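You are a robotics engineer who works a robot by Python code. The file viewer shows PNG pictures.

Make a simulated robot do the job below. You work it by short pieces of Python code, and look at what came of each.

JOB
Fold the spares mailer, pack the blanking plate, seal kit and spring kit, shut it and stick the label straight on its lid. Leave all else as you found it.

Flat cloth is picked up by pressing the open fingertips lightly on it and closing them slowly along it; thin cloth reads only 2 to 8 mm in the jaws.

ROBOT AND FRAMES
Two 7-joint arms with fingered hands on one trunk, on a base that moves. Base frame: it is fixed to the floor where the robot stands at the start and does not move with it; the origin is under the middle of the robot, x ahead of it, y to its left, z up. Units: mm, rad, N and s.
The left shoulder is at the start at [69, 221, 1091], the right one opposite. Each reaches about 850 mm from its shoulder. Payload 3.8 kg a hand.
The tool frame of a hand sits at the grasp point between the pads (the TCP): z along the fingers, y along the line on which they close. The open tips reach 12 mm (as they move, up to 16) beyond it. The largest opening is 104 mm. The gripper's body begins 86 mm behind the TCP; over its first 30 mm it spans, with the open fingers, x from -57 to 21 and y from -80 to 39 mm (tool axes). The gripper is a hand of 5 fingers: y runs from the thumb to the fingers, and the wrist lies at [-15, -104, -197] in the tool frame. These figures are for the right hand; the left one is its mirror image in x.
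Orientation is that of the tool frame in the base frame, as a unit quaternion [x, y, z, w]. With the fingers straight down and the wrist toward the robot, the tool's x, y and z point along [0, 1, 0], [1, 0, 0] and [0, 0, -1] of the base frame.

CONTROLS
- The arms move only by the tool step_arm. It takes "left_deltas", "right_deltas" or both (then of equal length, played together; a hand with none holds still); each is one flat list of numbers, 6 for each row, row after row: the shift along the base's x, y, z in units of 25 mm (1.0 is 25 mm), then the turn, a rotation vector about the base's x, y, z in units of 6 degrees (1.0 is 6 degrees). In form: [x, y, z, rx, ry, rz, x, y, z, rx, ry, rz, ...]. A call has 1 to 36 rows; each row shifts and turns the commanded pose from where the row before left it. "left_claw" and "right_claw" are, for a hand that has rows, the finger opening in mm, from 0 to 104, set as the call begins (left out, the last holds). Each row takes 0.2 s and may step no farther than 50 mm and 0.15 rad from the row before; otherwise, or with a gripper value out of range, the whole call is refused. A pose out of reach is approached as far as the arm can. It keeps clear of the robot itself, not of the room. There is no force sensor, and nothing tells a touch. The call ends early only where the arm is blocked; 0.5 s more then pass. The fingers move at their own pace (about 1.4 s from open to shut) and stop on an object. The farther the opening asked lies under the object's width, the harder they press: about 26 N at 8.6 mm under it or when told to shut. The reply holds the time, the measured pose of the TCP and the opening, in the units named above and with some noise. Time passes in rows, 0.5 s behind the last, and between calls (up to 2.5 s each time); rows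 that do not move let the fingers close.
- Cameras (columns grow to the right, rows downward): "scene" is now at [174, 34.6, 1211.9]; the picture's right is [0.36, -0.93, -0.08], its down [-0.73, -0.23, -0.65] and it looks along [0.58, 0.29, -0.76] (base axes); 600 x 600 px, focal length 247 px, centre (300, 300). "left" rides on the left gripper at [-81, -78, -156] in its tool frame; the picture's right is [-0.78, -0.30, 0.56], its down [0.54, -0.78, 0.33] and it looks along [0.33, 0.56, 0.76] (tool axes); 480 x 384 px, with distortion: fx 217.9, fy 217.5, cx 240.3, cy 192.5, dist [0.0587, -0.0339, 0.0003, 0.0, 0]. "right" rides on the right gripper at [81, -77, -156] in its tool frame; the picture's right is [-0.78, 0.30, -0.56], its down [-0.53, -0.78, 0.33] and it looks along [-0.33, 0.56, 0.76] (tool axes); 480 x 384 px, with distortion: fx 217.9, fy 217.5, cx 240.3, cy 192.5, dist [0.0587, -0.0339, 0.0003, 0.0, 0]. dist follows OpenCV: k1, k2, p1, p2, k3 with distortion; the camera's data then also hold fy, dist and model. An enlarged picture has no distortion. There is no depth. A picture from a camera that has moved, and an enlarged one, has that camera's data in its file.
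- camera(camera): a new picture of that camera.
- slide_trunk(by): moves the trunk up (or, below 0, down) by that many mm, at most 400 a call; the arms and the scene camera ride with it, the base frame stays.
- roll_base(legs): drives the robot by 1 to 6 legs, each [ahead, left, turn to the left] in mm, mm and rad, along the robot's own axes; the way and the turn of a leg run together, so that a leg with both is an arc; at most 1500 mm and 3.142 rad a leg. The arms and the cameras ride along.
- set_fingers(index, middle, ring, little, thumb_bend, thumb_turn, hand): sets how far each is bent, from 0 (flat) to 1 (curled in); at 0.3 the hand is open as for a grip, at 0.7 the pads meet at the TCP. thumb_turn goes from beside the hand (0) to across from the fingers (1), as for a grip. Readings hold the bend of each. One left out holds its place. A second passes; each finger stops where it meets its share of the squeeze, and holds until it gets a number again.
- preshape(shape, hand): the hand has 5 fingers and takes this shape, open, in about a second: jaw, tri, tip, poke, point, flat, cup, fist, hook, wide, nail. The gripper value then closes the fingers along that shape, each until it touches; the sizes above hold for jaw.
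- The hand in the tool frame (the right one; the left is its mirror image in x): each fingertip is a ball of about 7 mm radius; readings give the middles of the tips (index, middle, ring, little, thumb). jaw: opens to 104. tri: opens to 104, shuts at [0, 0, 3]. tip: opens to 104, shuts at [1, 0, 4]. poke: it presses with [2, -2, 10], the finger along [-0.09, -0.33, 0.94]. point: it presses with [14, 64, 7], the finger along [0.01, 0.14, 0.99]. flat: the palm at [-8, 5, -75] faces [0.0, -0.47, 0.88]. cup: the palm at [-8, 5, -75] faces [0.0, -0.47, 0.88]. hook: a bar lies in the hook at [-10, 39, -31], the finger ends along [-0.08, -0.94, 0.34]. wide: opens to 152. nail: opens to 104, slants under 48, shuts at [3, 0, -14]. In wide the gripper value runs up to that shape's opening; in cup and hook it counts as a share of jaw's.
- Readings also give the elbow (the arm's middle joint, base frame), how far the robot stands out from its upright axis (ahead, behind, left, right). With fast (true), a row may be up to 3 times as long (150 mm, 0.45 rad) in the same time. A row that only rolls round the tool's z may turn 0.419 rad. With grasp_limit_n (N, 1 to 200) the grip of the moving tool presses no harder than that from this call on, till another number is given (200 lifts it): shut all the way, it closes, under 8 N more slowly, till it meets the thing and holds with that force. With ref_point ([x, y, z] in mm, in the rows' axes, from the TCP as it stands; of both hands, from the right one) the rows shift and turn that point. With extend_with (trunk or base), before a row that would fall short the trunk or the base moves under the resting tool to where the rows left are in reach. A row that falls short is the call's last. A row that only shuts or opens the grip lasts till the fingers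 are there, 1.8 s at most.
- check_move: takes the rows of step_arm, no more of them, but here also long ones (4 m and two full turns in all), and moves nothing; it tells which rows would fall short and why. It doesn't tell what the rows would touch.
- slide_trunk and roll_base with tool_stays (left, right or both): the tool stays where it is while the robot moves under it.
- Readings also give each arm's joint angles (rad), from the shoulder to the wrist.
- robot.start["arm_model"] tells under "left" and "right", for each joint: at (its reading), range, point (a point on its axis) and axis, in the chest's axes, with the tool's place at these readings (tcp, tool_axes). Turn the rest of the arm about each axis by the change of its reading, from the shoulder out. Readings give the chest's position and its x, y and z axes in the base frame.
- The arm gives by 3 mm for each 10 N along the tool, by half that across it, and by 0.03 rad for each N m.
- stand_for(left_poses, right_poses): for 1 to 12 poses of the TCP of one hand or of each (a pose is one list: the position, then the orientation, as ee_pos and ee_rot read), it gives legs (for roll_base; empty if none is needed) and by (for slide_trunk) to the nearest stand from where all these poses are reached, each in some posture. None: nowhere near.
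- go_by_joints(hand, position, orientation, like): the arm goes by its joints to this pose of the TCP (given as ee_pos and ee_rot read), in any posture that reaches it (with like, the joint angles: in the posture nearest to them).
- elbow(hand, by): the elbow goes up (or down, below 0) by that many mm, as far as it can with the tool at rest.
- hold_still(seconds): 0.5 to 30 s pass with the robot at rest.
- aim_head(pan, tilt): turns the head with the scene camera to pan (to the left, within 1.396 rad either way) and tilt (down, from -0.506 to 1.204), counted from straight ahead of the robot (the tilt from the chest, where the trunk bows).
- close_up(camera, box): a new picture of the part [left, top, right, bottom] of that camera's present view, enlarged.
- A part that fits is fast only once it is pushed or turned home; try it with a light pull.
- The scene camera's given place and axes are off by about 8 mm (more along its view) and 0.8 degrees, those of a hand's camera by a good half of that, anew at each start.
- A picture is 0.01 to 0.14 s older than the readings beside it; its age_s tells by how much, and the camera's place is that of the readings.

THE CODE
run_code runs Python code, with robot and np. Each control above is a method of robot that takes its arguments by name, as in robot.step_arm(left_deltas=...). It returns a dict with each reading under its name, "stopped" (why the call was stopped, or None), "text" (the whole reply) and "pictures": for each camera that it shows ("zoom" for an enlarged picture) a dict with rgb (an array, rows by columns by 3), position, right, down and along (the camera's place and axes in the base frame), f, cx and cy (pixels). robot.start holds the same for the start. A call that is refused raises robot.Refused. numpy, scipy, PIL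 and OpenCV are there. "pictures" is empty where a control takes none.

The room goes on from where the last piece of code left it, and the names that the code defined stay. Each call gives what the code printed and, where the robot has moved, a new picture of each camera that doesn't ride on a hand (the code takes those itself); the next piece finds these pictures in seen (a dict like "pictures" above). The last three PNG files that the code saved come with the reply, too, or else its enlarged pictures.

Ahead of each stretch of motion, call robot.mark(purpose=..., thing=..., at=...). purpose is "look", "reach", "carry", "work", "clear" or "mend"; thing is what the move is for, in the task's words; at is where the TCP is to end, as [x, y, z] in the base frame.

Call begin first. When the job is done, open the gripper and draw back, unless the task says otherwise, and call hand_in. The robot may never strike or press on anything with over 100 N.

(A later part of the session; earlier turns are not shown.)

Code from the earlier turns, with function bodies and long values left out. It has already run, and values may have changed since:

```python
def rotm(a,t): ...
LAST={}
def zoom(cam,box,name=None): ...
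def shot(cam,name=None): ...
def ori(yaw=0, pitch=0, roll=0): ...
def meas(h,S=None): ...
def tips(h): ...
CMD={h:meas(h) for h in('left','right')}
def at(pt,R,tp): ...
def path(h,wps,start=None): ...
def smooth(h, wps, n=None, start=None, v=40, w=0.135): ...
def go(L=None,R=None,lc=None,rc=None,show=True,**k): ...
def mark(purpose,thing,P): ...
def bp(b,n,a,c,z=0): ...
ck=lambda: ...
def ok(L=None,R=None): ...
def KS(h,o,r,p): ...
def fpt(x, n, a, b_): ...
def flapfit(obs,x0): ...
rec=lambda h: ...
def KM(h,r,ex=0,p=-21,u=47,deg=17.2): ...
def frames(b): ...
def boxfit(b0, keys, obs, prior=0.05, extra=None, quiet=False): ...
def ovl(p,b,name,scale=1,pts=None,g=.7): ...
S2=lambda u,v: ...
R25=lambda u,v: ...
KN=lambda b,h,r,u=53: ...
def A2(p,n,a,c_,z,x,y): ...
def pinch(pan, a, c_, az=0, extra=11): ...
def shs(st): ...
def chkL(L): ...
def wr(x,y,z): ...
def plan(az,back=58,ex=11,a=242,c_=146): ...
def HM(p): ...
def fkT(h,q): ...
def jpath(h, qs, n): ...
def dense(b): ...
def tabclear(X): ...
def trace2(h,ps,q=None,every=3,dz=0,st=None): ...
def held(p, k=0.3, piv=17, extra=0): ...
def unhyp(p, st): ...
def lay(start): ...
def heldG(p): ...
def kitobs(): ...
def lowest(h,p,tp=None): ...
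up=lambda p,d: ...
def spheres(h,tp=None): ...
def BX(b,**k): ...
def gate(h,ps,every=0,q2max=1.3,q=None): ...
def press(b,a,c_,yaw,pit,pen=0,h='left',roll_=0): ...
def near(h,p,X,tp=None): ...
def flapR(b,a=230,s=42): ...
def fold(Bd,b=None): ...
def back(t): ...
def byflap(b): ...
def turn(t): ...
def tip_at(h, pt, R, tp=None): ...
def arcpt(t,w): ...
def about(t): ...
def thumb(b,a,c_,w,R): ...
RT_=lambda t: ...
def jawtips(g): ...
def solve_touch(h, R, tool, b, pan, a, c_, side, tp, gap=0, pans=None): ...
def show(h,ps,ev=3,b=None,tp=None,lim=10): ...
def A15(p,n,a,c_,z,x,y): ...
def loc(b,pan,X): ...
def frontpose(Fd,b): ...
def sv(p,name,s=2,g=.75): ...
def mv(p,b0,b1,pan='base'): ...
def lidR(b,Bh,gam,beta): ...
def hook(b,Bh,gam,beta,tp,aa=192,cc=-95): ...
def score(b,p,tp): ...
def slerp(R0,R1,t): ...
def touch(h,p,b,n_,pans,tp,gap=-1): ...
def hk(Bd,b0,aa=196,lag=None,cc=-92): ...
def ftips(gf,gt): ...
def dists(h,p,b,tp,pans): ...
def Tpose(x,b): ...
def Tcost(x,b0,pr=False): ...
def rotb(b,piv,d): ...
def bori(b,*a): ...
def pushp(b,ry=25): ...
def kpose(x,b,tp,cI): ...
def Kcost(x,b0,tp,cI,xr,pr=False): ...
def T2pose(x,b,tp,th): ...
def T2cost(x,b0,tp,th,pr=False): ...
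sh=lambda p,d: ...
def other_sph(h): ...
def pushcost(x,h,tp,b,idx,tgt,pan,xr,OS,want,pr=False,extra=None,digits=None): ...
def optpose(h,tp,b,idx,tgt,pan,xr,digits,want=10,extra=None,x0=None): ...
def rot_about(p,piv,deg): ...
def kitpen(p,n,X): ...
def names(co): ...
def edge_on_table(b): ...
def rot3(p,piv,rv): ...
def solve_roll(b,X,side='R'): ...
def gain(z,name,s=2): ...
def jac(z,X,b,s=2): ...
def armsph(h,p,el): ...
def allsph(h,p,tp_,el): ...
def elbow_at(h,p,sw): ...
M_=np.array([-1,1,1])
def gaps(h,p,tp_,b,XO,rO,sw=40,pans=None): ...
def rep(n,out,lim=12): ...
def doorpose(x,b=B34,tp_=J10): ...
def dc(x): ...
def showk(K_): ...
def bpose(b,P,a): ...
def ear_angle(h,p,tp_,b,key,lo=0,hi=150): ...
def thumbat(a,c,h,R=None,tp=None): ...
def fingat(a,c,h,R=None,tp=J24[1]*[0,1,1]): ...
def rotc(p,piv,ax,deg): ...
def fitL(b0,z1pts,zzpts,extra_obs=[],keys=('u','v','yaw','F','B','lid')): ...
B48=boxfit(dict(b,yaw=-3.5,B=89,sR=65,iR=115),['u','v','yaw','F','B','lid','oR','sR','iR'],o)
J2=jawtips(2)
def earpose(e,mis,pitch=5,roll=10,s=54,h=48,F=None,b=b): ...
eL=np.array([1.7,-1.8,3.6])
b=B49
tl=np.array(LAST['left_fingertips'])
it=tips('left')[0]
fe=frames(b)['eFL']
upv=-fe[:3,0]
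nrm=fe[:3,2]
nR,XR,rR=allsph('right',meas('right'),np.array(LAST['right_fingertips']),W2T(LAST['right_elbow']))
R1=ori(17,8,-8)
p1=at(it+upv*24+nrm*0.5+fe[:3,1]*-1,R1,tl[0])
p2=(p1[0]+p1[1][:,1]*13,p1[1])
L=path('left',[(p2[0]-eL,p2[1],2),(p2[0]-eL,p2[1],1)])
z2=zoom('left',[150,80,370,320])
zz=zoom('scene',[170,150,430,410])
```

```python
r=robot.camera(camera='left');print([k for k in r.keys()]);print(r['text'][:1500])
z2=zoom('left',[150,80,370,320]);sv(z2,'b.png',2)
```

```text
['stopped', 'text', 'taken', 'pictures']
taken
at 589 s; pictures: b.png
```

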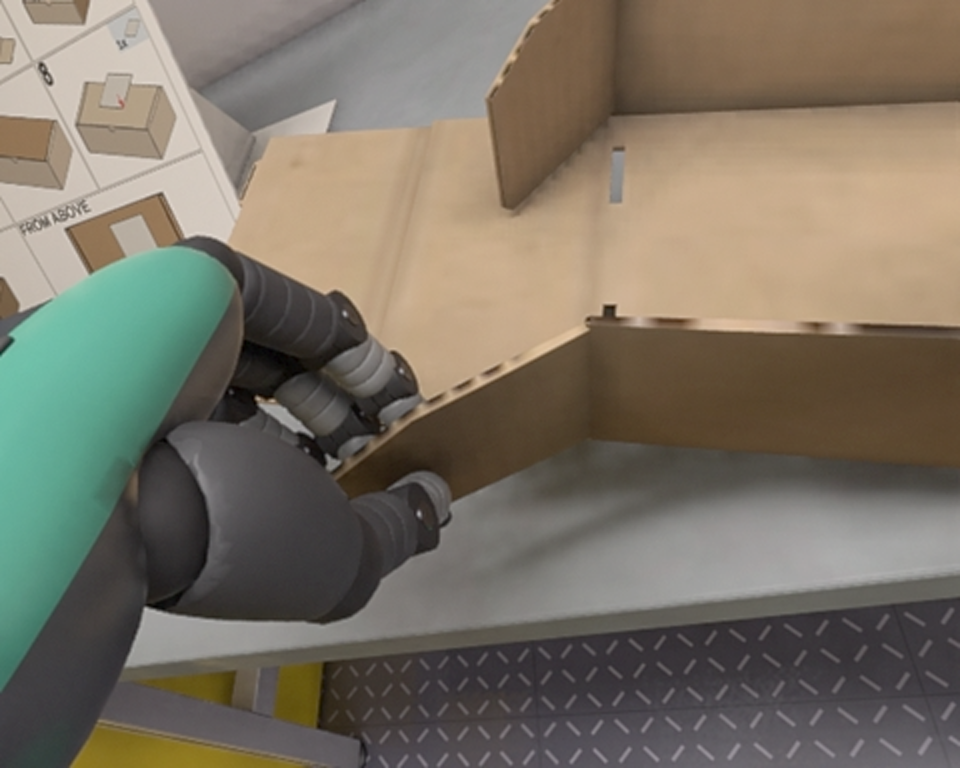

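```python
zz=zoom('scene',[170,150,430,410]);zc=zoom('right',[135,130,255,260])
o=[]
A2(zz,'lid',299,107.5,0,647,131);A2(zz,'lid',299,-107.5,0,1054,297);A2(zz,'iL',70,274,0,263,383);A2(zz,'dL',268,173.5,0,499,139);A2(zz,'dR',268,-173.5,0,1128,413);A2(zz,'F',-151,115.5,0,481,569);A2(zz,'B',151,115.5,0,550,375);A2(zz,'eBL',133,186.5,0,445,440);A2(zz,'F',-76,115.5,-1.3,455,649)
A2(z2,'eBL',83,186.5,0,503,207);A2(z2,'eBL',133,186.5,0,491,100);A2(z2,'F',-151,115.5,0,588,321);A2(z2,'F',-76,115.5,-1.3,591,440);A2(z2,'base',27,112,1.3,616,203);A2(z2,'base',53,112,1.3,618,147);A2(z2,'eFL',-145.5,162,0,412,413);A2(z2,'iL',70,274,0,269,138)
B50=boxfit(b,['u','v','w','yaw','roll','tilt','F','B','lid','eBL','eFL'],o);b=B50
m=meas('left');G=np.array([0,11,3.]);gw=m[0]+m[1]@G;ge=loc(b,'eFL',gw)[0];print('grip in ear',ge.round(1))
tr=tips('right');gr=(tr[4]+tr[:2].mean(0))/2;print(loc(b,'base',tr).round(1),gr)
# flat pose that keeps the right pinch where it is
bF=dict(b,w=1.5,roll=0,tilt=0,yaw=-3.,u=0,v=0);d=gr-bp(bF,'base',*loc(b,'base',gr)[0]);print(d);bF['u']=d[0];bF['v']=d[1]
ovl(zz,b,'a.png',2);ovl(z2,b,'b.png',2);print(bF['u'],bF['v'],B48['u'],B48['v'])
```

```text
{'u': -22.6, 'v': -9.0, 'w': 36.7, 'yaw': -9.9, 'roll': 17.6, 'tilt': -0.4, 'F': 85.1, 'B': 89.8, 'lid': -2.1, 'eBL': 57.2, 'eFL': -30.9}
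res [0.3 1.1 0.7 0.5 0.7 0.7 1.1 2.6 2.3 0.4 1.3 1.3 0.1 3.7 0.8 1.  1.2]
grip in ear [-109.1  168.7    2.5]
[[   9.1 -123.    35.1]
 [  -6.9 -124.2   29.7]
 [ -21.8 -127.6   24.9]
 [ -39.2 -133.1   31.1]
 [  11.6 -105.9   37.1]] [ -36.9 -128.2   34.8]
[-37.3 -13.3  -1.5]
-37.26797176844537 -13.2627874253931 -40.49149007247084 -11.249923066299996
at 589 s; pictures: a.png, b.png
```

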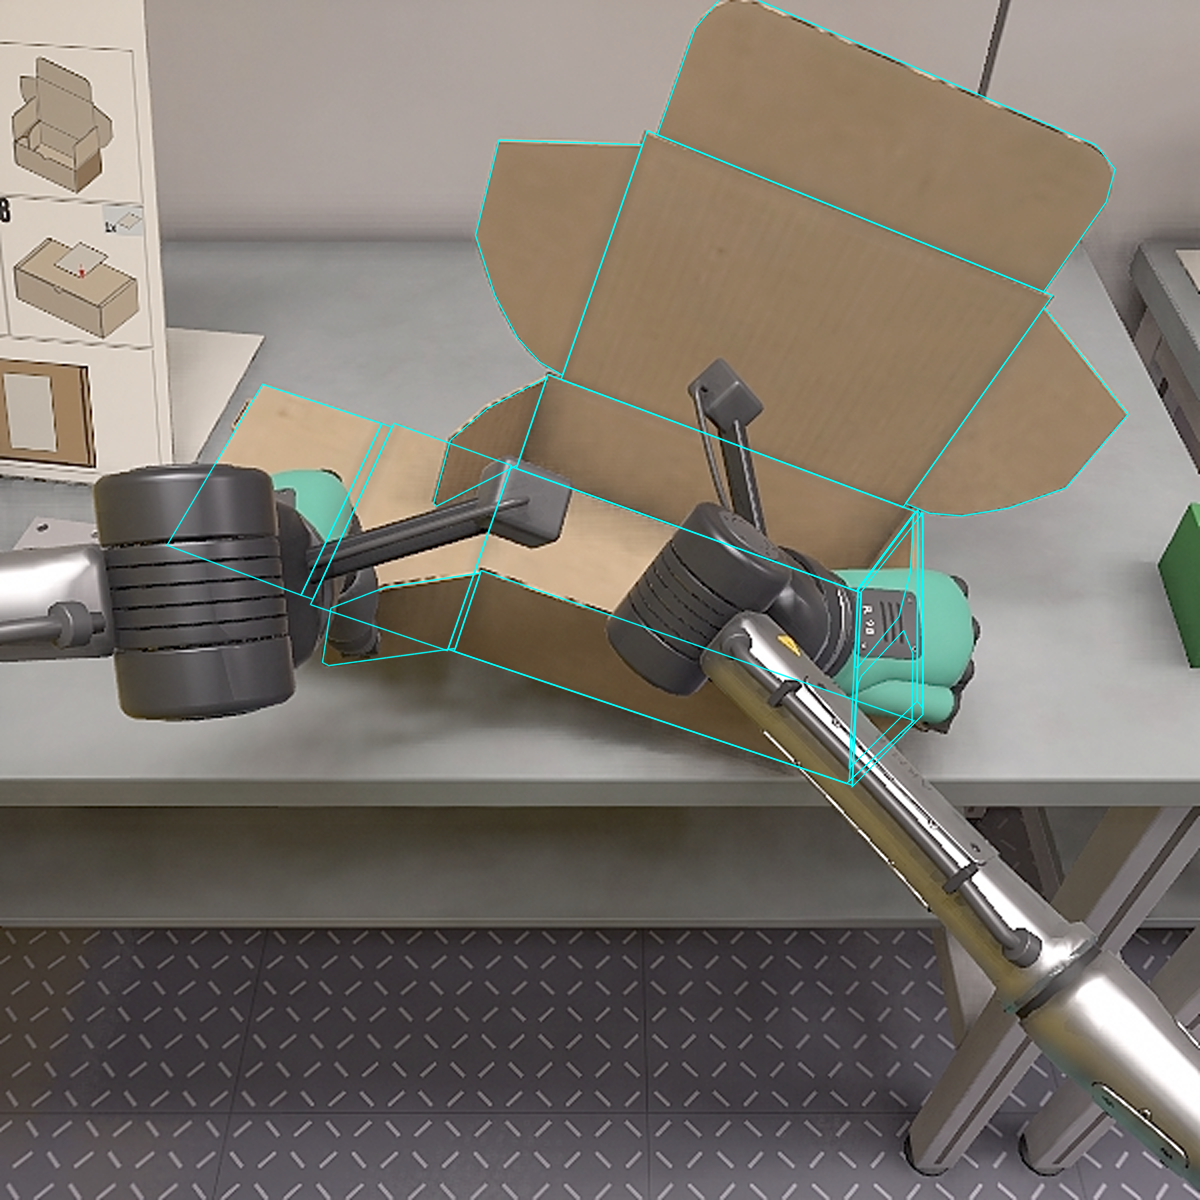

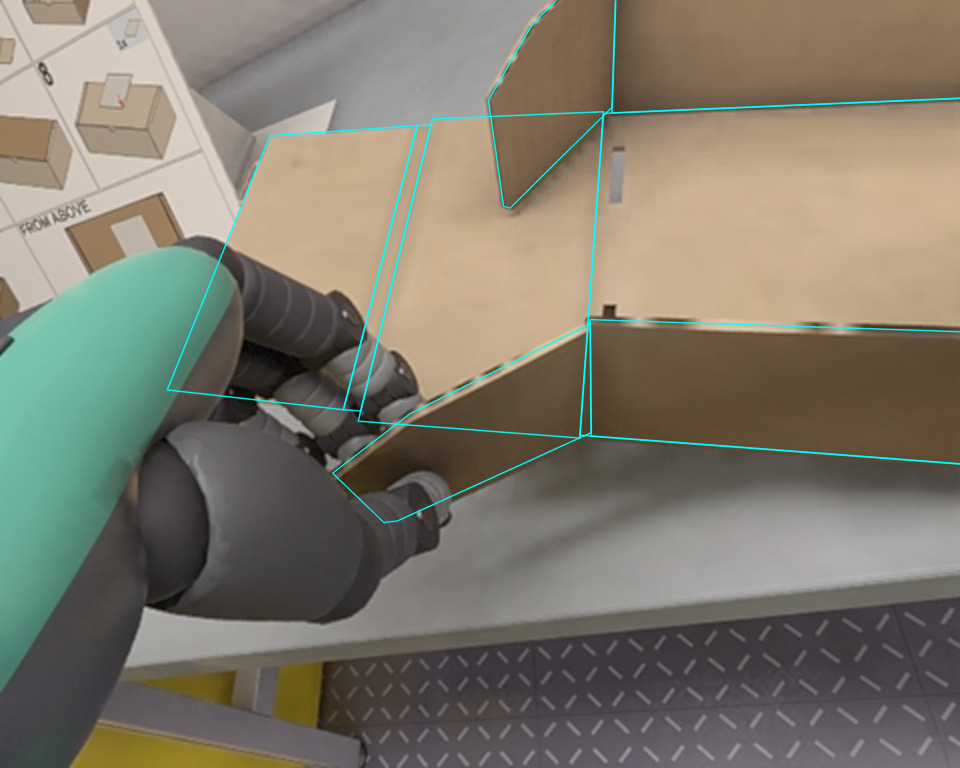

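```python
bF=dict(bF,u=-39,v=-12.5,eBL=58);TL=np.array([[6,20,3.5],[-11,18,4],[-27,8,0],[-42,10,-12],[0,2,3.]])
def gp(bb,e,R_,F=None):
    bb=dict(bb,eFL=e)
    if F: bb['F']=F
    return at(bp(bb,'eFL',ge[0],ge[1],ge[2]),R_,G),bb
keys=[(0,-31,17.1,8.5,-8.1),(.5,-18,9,7,-6),(1,0,-6,6,0),(1,20,-24,5,10),(1,40,-43,4,20),(1,60,-62,4,26),(1,86,-86,4,26)]
PS=[]
for t,e,y_,p_,r_ in keys:
    bb=dict(b,**{k:b[k]+(bF[k]-b[k])*t for k in('u','v','w','yaw','roll','tilt')});bb['eBL']=58
    p,bb=gp(bb,e,ori(y_,p_,r_));PS.append(p)
    n,out=gaps('left',p,TL,bb,XR,rR,sw=70,pans=['F','B','lid','dL','eBL','oL']);print(e,p[0].round(0),rep(n,out,20))
for e in(52,68,76):
    p,bb=gp(bF,e,ori(-e-2,4,26));n,out=gaps('left',p,TL,bb,XR,rR,sw=70,pans=['eBL']);print(e,rep(n,out,20))
eL=np.array([1.7,-1.5,3.4])
L=smooth('left',[(p[0]-eL+[0,0,-1.5*(i>=1)],p[1]) for i,p in enumerate(PS[1:])],v=22,w=.12);print(len(L));gate('left',L,3);ok(L)
```

```text
-31 [-112.  149.  115.] {}
-18 [-117.  157.   77.] {}
0 [-118.  161.   36.] {}
20 [-99. 159.  38.] {}
40 [-83. 151.  40.] {}
60 [-70. 138.  40.] {'eBL': ('littletip', 17.4)}
86 [-61. 116.  41.] {'F': ('index', 18.8)}
52 {}
68 {'eBL': ('littletip', 12.9)}
76 {'eBL': ('littletip', 15.3)}
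17
   0 [ 129.   89. -169.  210.   40. -127.  173.] elbow [-374.  461.  348.] wd [360.]
   3 [ 126.   90. -180.  200.   34. -101.  150.] elbow [-379.  463.  340.] wd [387.]
   6 [ 136.   86. -188.  193.   41.  -87.  117.] elbow [-366.  455.  355.] wd [403.]
   9 [ 144.   83. -196.  188.   41.  -73.   89.] elbow [-355.  448.  367.] wd [415.]
   12 [ 151.   80. -206.  181.   41.  -48.   64.] elbow [-349.  443.  380.] wd [429.]
   15 [ 173.   66. -235.  168.   63.   -6.   39.] elbow [-325.  415.  424.] wd [459.]
   16 [ 180.   57. -247.  162.   67.    9.   37.] elbow [-313.  395.  441.] wd [472.]
left end q [ 180.   57. -247.  162.   67.    9.   37.] bad []
check 17 rows: every row is in reach
left fingertips at the last pose, as now bent (base frame): [[573.0, 37.0, 886.0], [587.0, 43.0, 891.0], [599.0, 50.0, 902.0], [606.0, 52.0, 919.0], [570.0, 50.0, 889.0]]
at 589 s; pictures: scene
```

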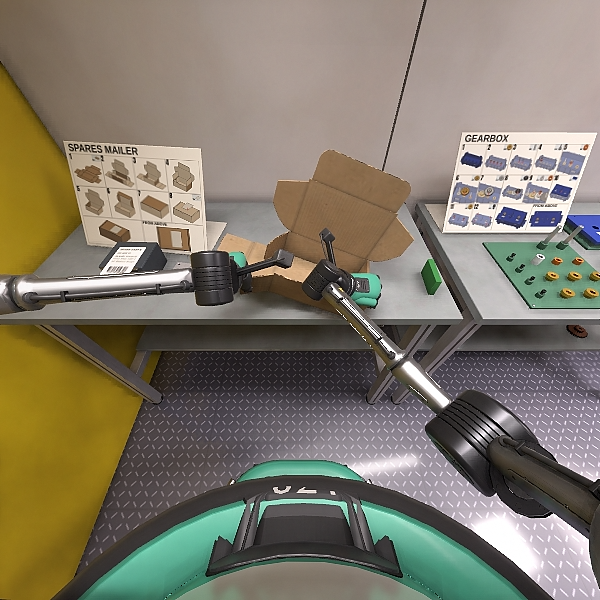

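```python
mark('work','front-left ear of the mailer (fold it in)',L[-1][0])
go(L[:7])
print(np.array(LAST['left_fingertips']));print(np.array(LAST['right_fingertips']))
zz=zoom('scene',[170,170,430,430]);z2=zoom('left',[150,80,370,320]);zc=zoom('right',[165,160,245,250])
ovl(zz,dict(bF,eFL=10),'a.png',2);ovl(z2,dict(bF,eFL=10),'b.png',2);gain(zc,'c.png')
```

```text
t 591.0 stopped None
  left [-99.7 162.6  37.1] [-22.4   6.1   9.5] err [2.6 1.8 4. ] grip 8.4 elbow [-363.  457.  359.] q [ 137   87 -188  194   39  -87  119]
  right [ -40.  -127.2   33.8] [-89.6   5.5  29.6] err [ 4.3 -2.   1.5] grip 9.8 elbow [-417. -202.  164.] q [  50   10  -68  142  -53 -176  221]
[[ -5.1  15.7   2.2]
 [ 10.7  13.    3.2]
 [ 28.7  13.1   0.4]
 [ 42.   15.6 -12.5]
 [  0.3   3.4  -0.1]]
[[  4.8  11.7   3. ]
 [-11.1  10.1   2.2]
 [-27.5   9.    0.2]
 [-41.9  10.7 -13.9]
 [  8.3  -6.5   0.7]]
at 591 s; pictures: scene, a.png, b.png, c.png
```

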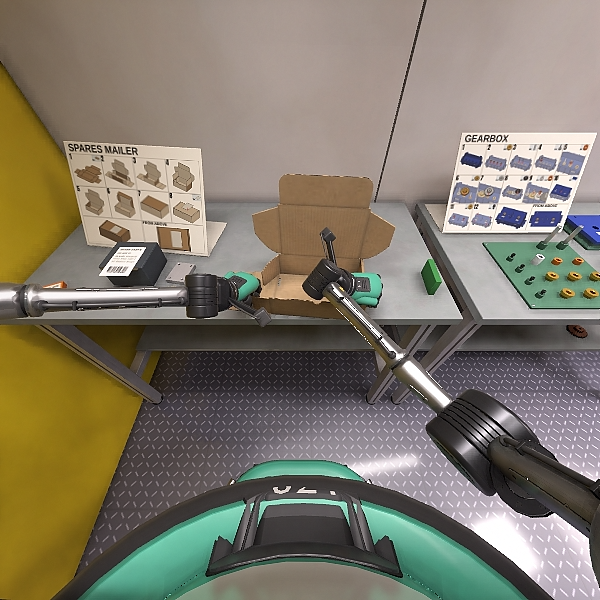

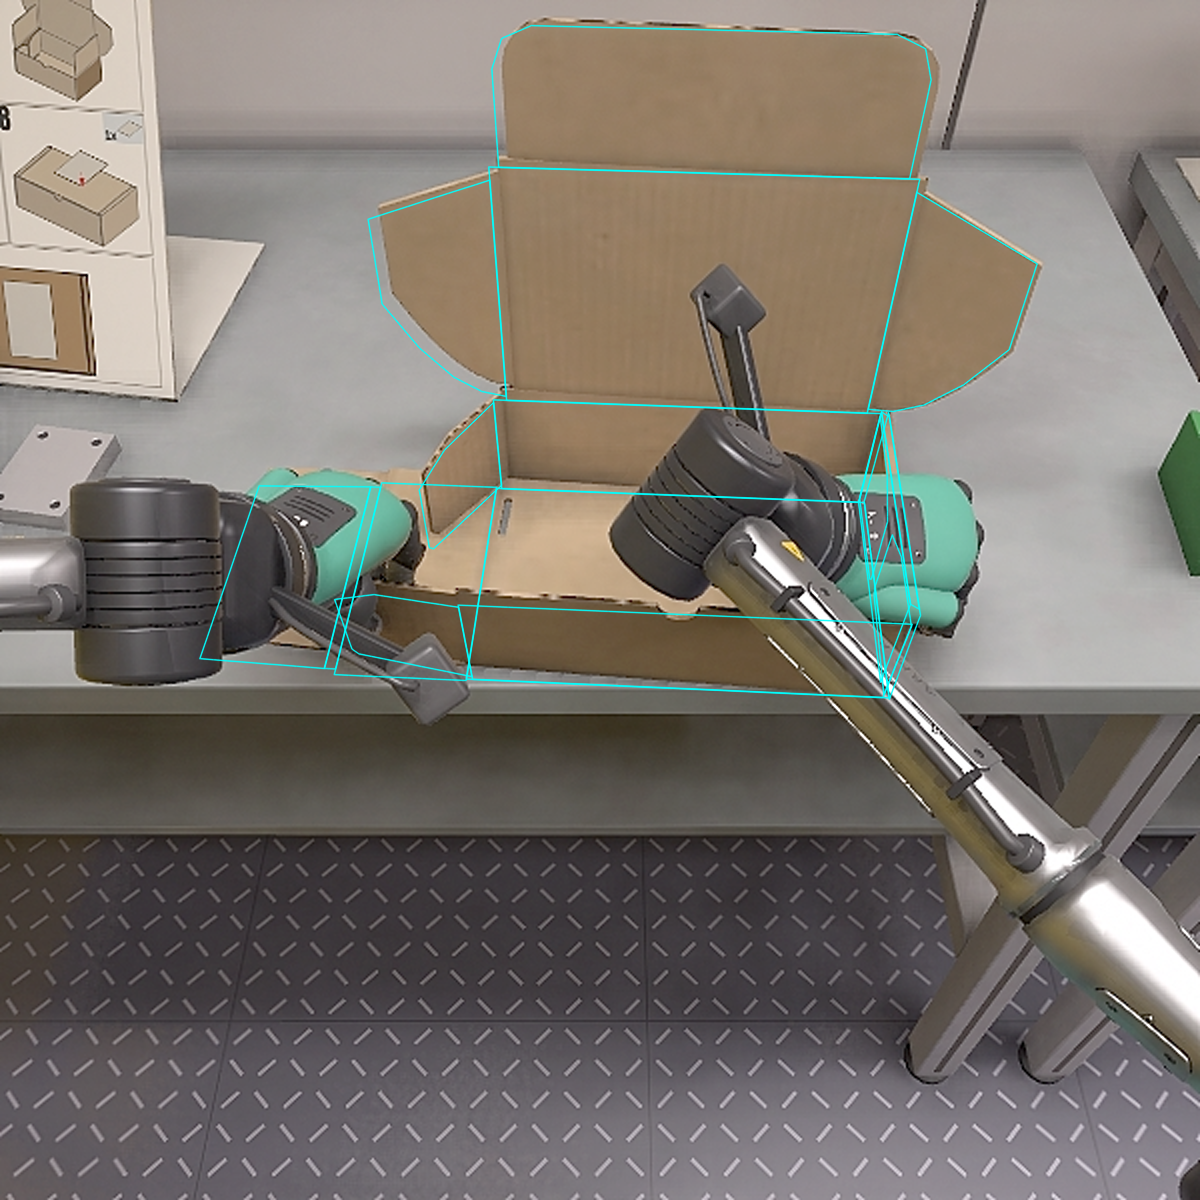

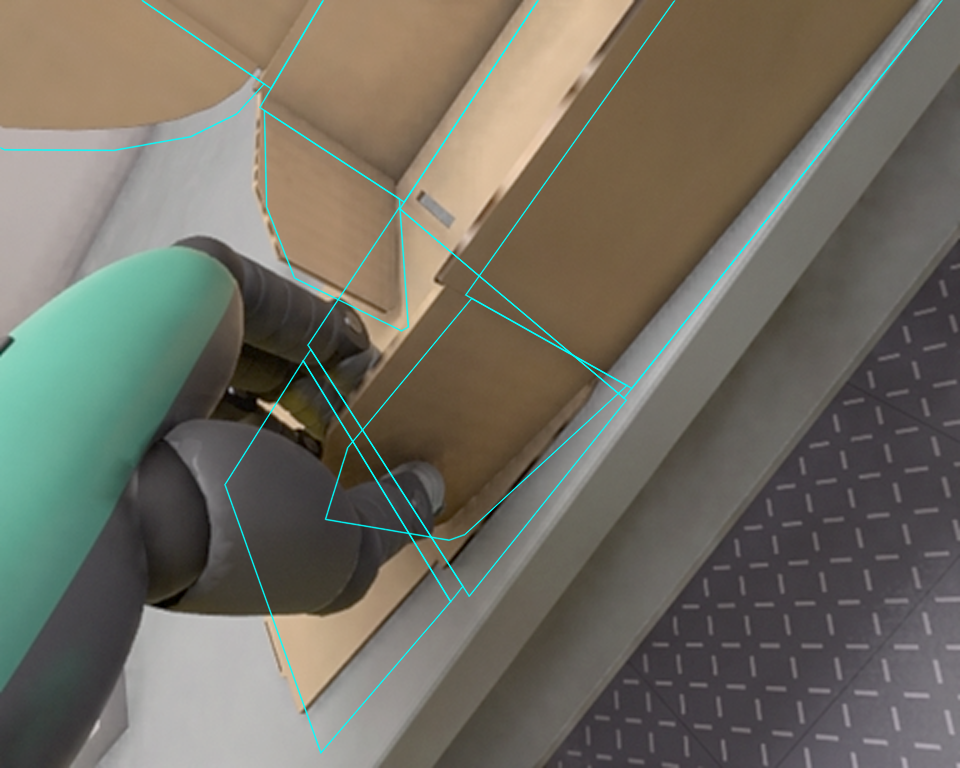

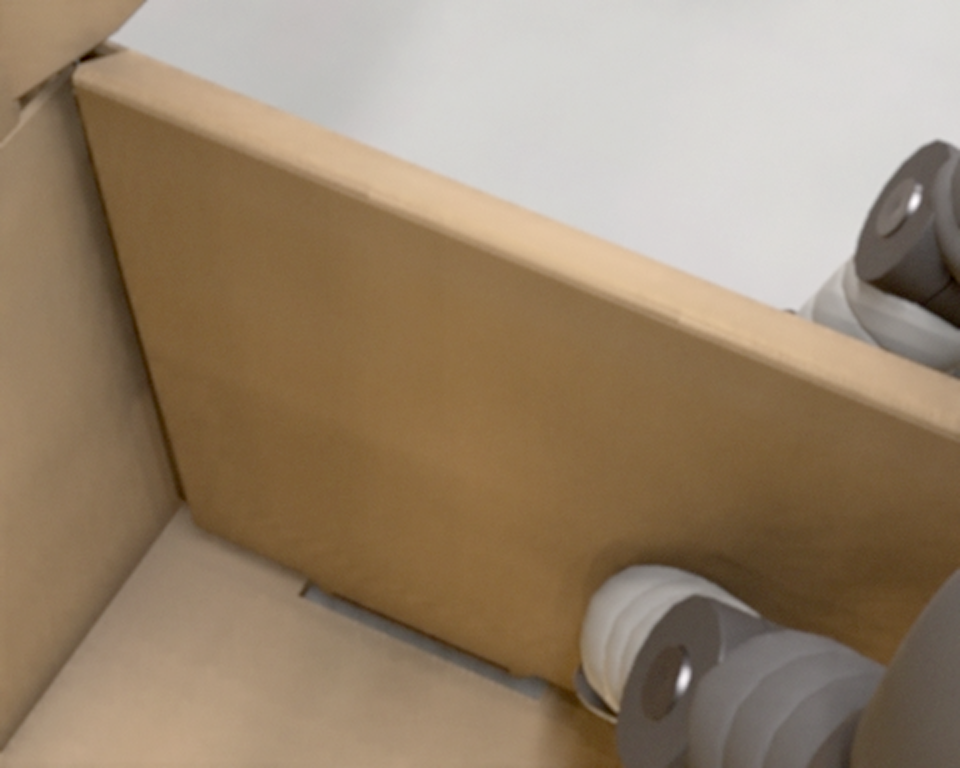

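```python
o=[]
A2(zz,'lid',299,107.5,0,498,157);A2(zz,'lid',299,-107.5,0,927,178);A2(zz,'dL',268,173.5,0,379,208);A2(zz,'dR',268,-173.5,0,1042,265);A2(zz,'B',151,115.5,0,502,388);A2(zz,'eBL',133,186.5,0,424,473);A2(zz,'eBL',83,186.5,0,430,533);A2(zz,'base',27,112,1.3,503,534)
A2(z2,'eBL',83,186.5,0,386,311);A2(z2,'eBL',133,186.5,0,277,257);A2(z2,'F',-151,115.5,0,438,280);A2(z2,'B',151,115.5,0,256,90);A2(z2,'base',53,112,1.3,419,195);A2(z2,'iL',-70,274,0,302,712);A2(z2,'eFL',-145.5,162,0,332,425);A2(z2,'oL',-77,194.5,0,445,567)
B51=boxfit(dict(bF,eFL=8,yaw=-5),['u','v','yaw','F','B','lid','eBL','eFL'],o);b=B51
m=meas('left');G=np.array([0,9,1.]);ge=loc(b,'eFL',m[0]+m[1]@G)[0];print('grip in ear',ge.round(1))
tr=tips('right');gr=(tr[4]+tr[:2].mean(0))/2;gl=loc(b,'base',gr)[0];print(gl)
bF=dict(b,yaw=-4.,u=0,v=0);d=gr+[-1,1.5,0]-bp(bF,'base',*gl);bF['u']=d[0];bF['v']=d[1]
PS=[gp(bF,e,ori(y_,p_,r_))[0] for e,y_,p_,r_ in[(35,-40,4,18),(60,-63,4,26),(84,-85,4,26)]]
for p in PS: print(p[0].round(1))
L=smooth('left',[(p[0]-eL+[0,0,-1.5],p[1]) for p in PS],v=22,w=.12);print(len(L));gate('left',L,3);ok(L)
```

```text
{'u': -32.0, 'v': -14.0, 'yaw': -4.9, 'F': 84.7, 'B': 88.4, 'lid': 0.9, 'eBL': 56.9, 'eFL': 8.5}
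res [0.6 0.1 0.5 0.3 0.9 1.1 2.1 1.7 0.6 1.3 0.1 0.5 2.2 0.9 1.7 0.4]
grip in ear [-111.2  167.8   -2.5]
[   5.  -115.4   32.3]
[-82.1 156.1  39.5]
[-64.6 141.4  40.9]
[-55.1 121.6  41.6]
10
   0 [ 140.   85. -191.  191.   41.  -82.  108.] elbow [-362.  453.  361.] wd [408.]
   3 [ 147.   83. -200.  184.   43.  -62.   80.] elbow [-354.  448.  374.] wd [423.]
   6 [ 157.   78. -213.  177.   47.  -35.   54.] elbow [-344.  439.  391.] wd [440.]
   9 [ 180.   57. -247.  160.   67.   10.   38.] elbow [-313.  395.  441.] wd [475.]
left end q [ 180.   57. -247.  160.   67.   10.   38.] bad []
check 10 rows: every row is in reach
left fingertips at the last pose, as now bent (base frame): [[577.0, 44.0, 887.0], [590.0, 53.0, 892.0], [602.0, 59.0, 903.0], [608.0, 62.0, 920.0], [575.0, 57.0, 890.0]]
at 591 s; pictures: scene
```

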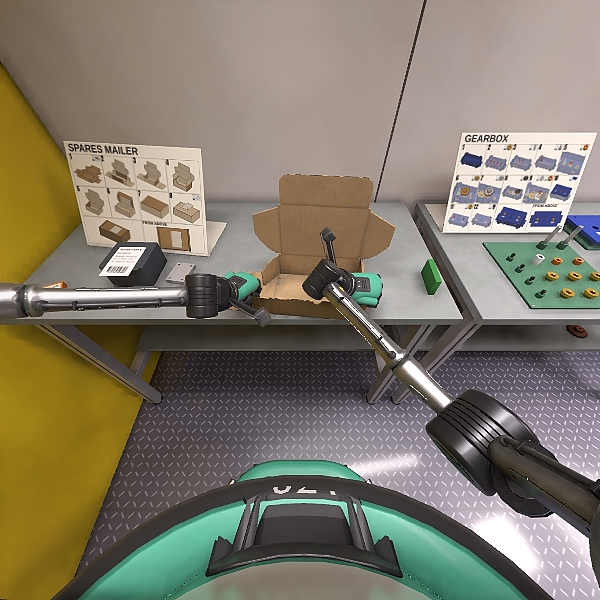

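```python
go(L)
print(np.array(LAST['left_fingertips']));print(np.array(LAST['right_fingertips']))
zz=zoom('scene',[170,170,430,430]);pl=shot('left');zc=zoom('right',[165,160,245,250])
ovl(zz,dict(bF,eFL=84),'a.png',2);ovl(pl,dict(bF,eFL=84),'b.png',2);gain(zc,'c.png')
```

```text
t 593.5 stopped None
  left [-53.  122.1  41.2] [-85.3   4.8  25.9] err [ 3.8 -1.   4.5] grip 7.4 elbow [-313.  397.  442.] q [ 180   58 -246  160   61   11   44]
  right [ -40.3 -127.    33.5] [-89.6   5.4  29.5] err [ 3.9 -1.7  1.2] grip 9.9 elbow [-420. -201.  165.] q [  50   10  -69  142  -53 -176  221]
[[ -5.   14.8   2. ]
 [ 10.5  13.4   4.9]
 [ 27.5  12.   -0.4]
 [ 42.1  13.8 -11.7]
 [  0.1   1.3   0.5]]
[[  5.6  10.9   3. ]
 [-12.2   9.9   1.3]
 [-26.7   7.8   0.1]
 [-41.9  10.7 -13.9]
 [  9.6  -7.2   1.7]]
at 594 s; pictures: scene, a.png, b.png, c.png
```

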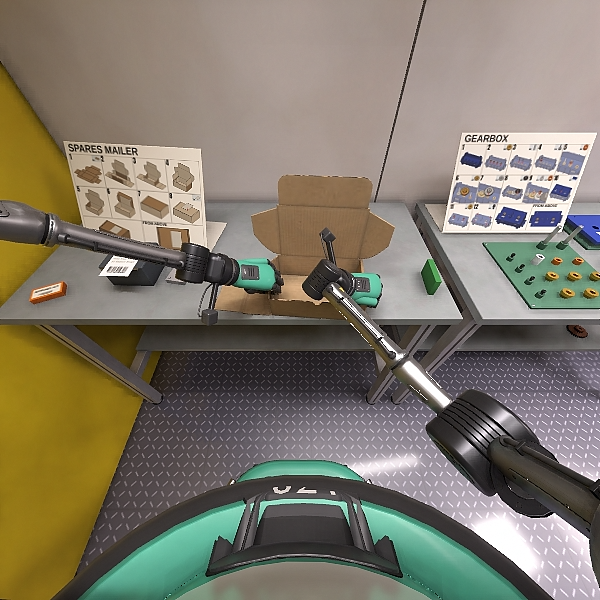

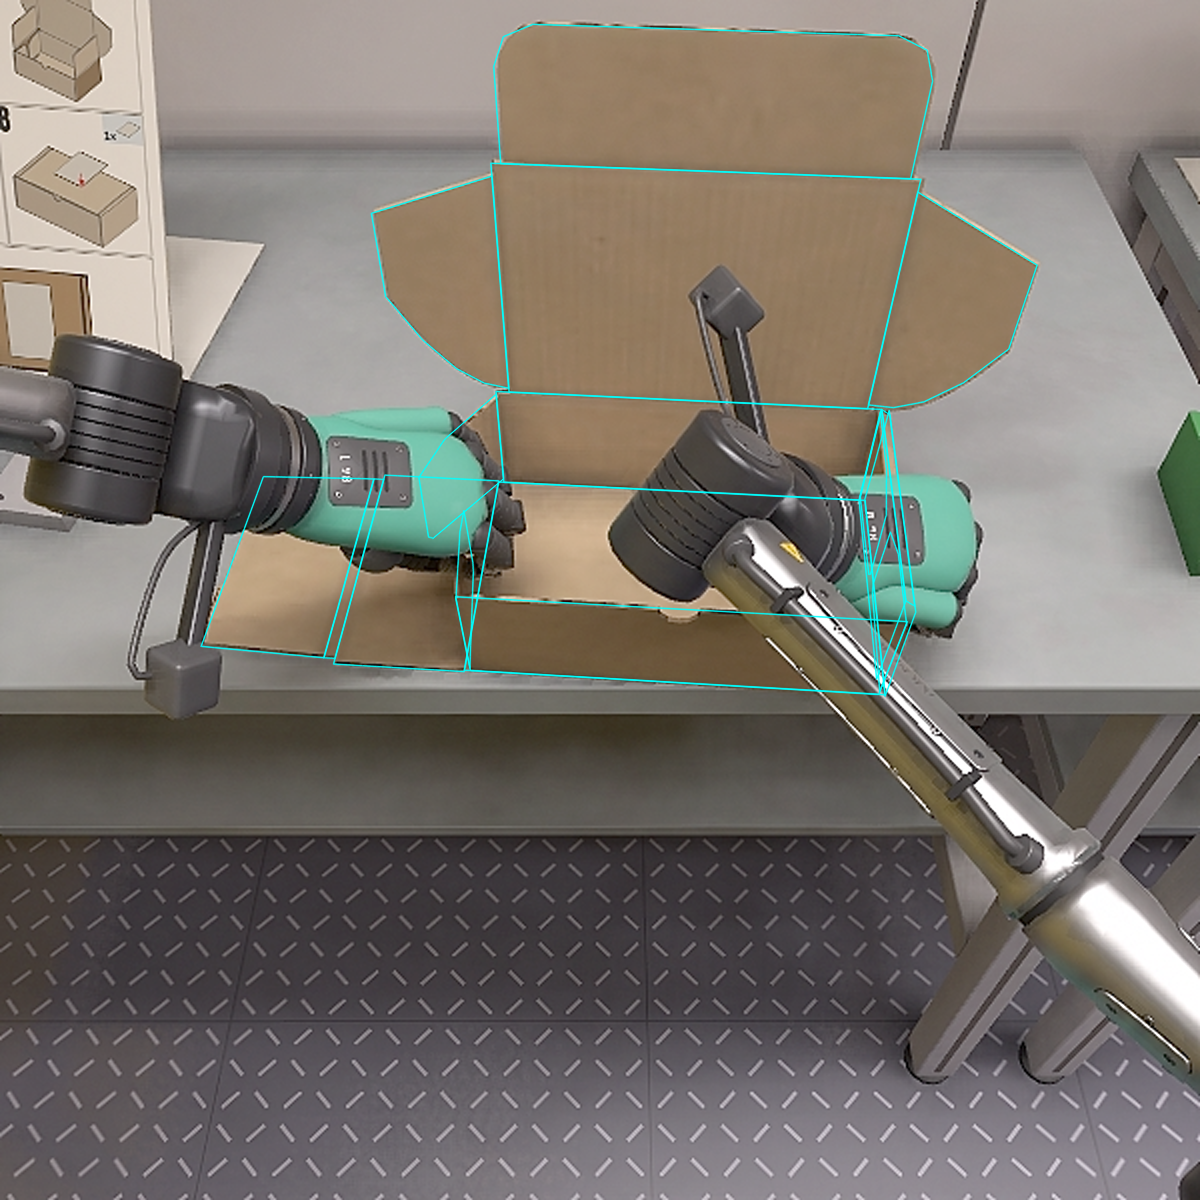

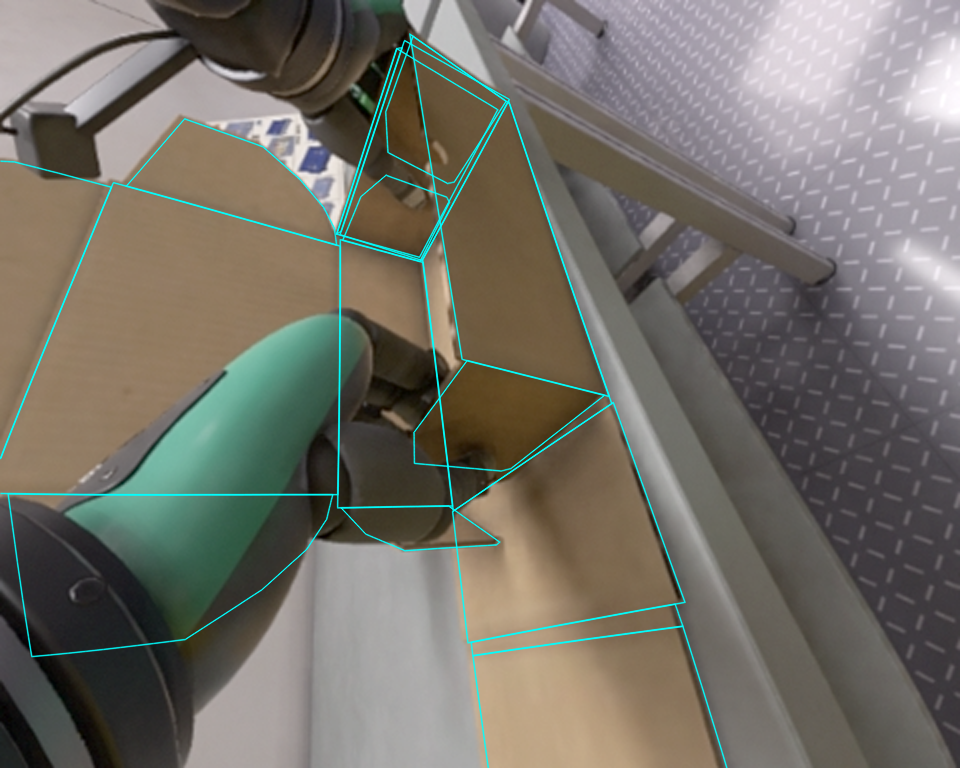

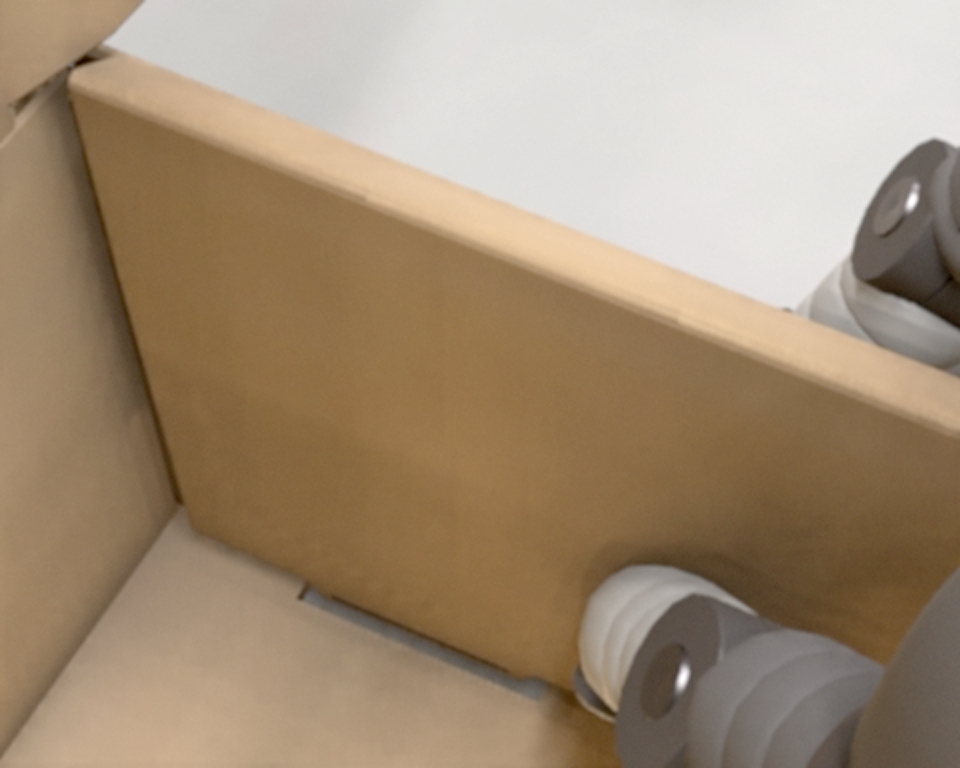

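```python
b=dict(bF,eFL=84);Rb=rotm([0,0,1],np.radians(b['yaw']));cl=CMD['left']
pn=rotc(cl,bp(b,'base',-76,115,0)-eL,Rb@[0,1,0],5.5);print(Rb.T@(pn[0]-cl[0]))
L=path('left',[(pn[0]+Rb@[1.5,0,-6],pn[1],4)]);gate('left',L);ok(L)
mark('work','front wall of the mailer (stand it upright)',pn[0])
go(L)
print(np.array(LAST['left_fingertips']));print(np.array(LAST['right_fingertips']))
zz=zoom('scene',[170,170,430,430]);pl=shot('left');zc=zoom('right',[165,160,245,250])
ovl(zz,dict(b,F=90),'a.png',2);ovl(pl,dict(b,F=90),'b.png',2);gain(zc,'c.png')
```

```text
[ 3.5 -0.  -4.6]
left end q [ 182.   46. -257.  150.   52.   22.   68.] bad []
check 4 rows: every row is in reach
left fingertips at the last pose, as now bent (base frame): [[581.0, 46.0, 876.0], [595.0, 54.0, 879.0], [607.0, 62.0, 889.0], [616.0, 64.0, 906.0], [579.0, 60.0, 879.0]]
t 594.7 stopped None
  left [-49.2 120.2  34.4] [-85.1   4.   21.1] err [ 2.6 -2.6  8.3] grip 7.8 elbow [-301.  370.  452.] q [ 183   47 -256  150   52   23   68]
  right [ -41.2 -127.1   32.9] [-89.7   5.4  29.6] err [ 3.  -1.9  0.6] grip 9.6 elbow [-420. -201.  165.] q [  50   10  -68  142  -53 -176  222]
[[ -5.5  14.3   2.7]
 [ 11.5  14.6   4.3]
 [ 27.5  12.   -0.4]
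 [ 42.1  13.8 -11.7]
 [  0.2   3.6  -0.1]]
[[  7.5  11.    3.6]
 [-11.1   9.7   1.6]
 [-26.7   7.8   0.1]
 [-41.9  10.7 -13.9]
 [  9.6  -7.2   1.7]]
at 595 s; pictures: scene, a.png, b.png, c.png
```

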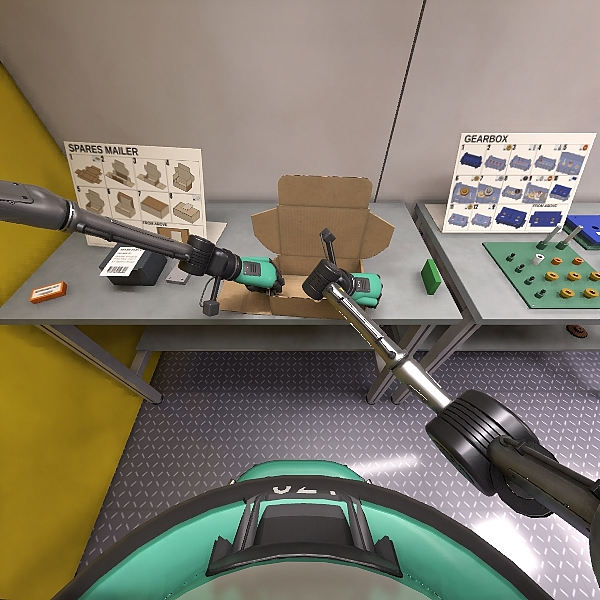

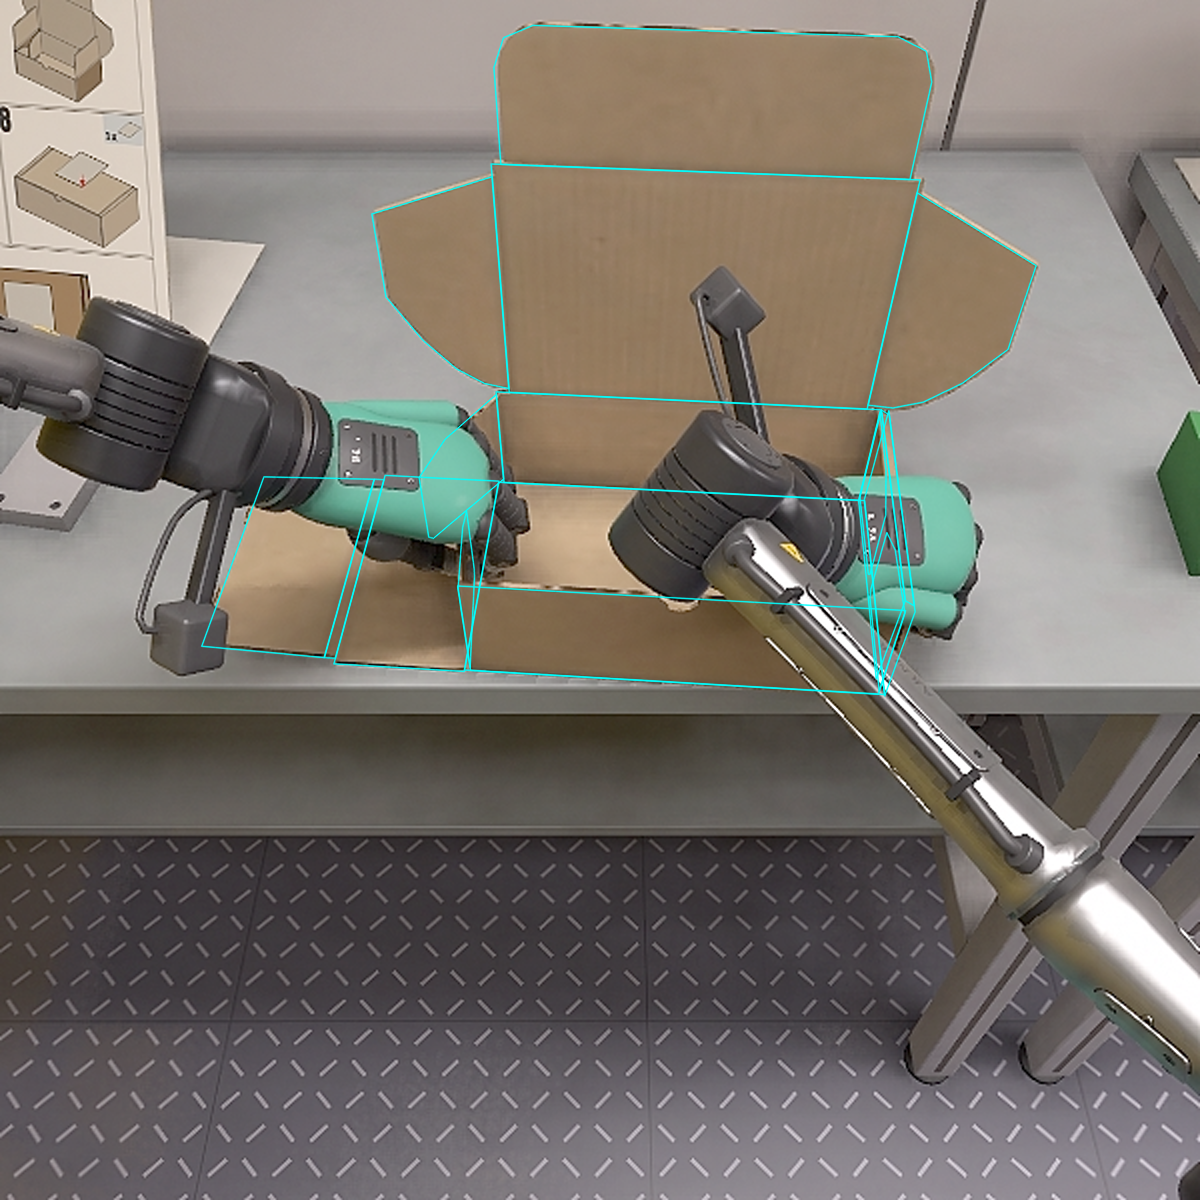

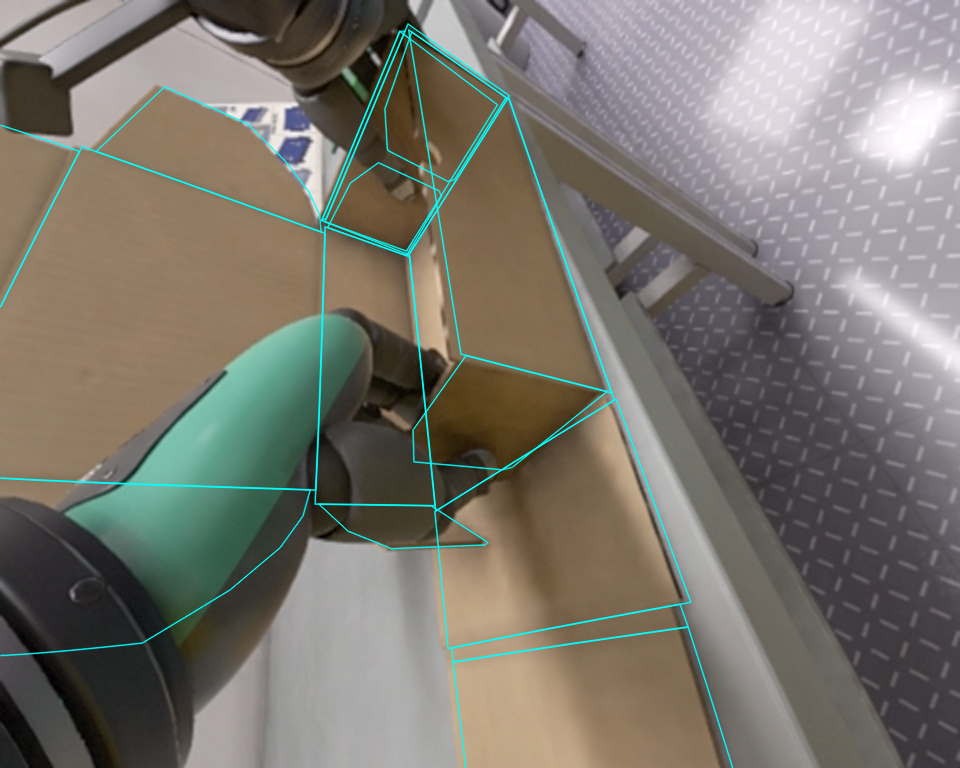

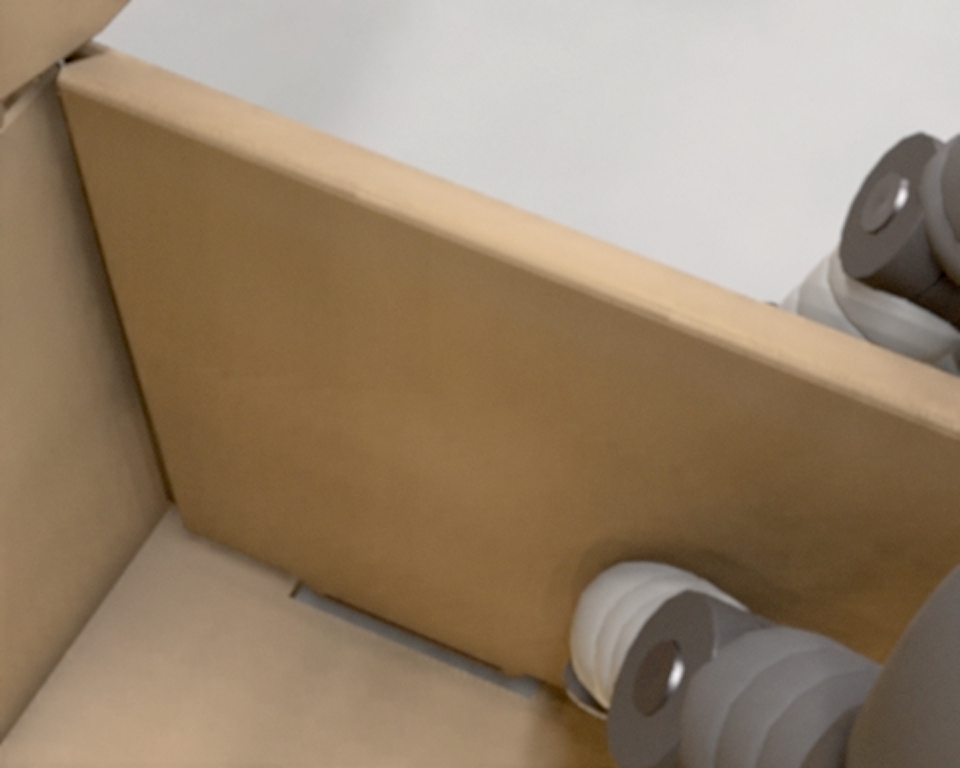

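```python
zb=zoom('left',[165,0,245,64]);gain(zb,'b.png');za=zoom('scene',[330,275,390,335]);gain(za,'a.png')
b=dict(b,F=90.5);print(loc(b,'base',tips('right')).round(1),loc(b,'base',meas('right')[0]))
```

```text
[[  10.7 -125.1   33. ]
 [  -6.4 -125.8   25.5]
 [ -20.8 -125.6   18.9]
 [ -40.7 -129.5   23.8]
 [  10.2 -106.7   34. ]] [[   1.6 -114.9   31.4]]
at 595 s; pictures: b.png, a.png
```

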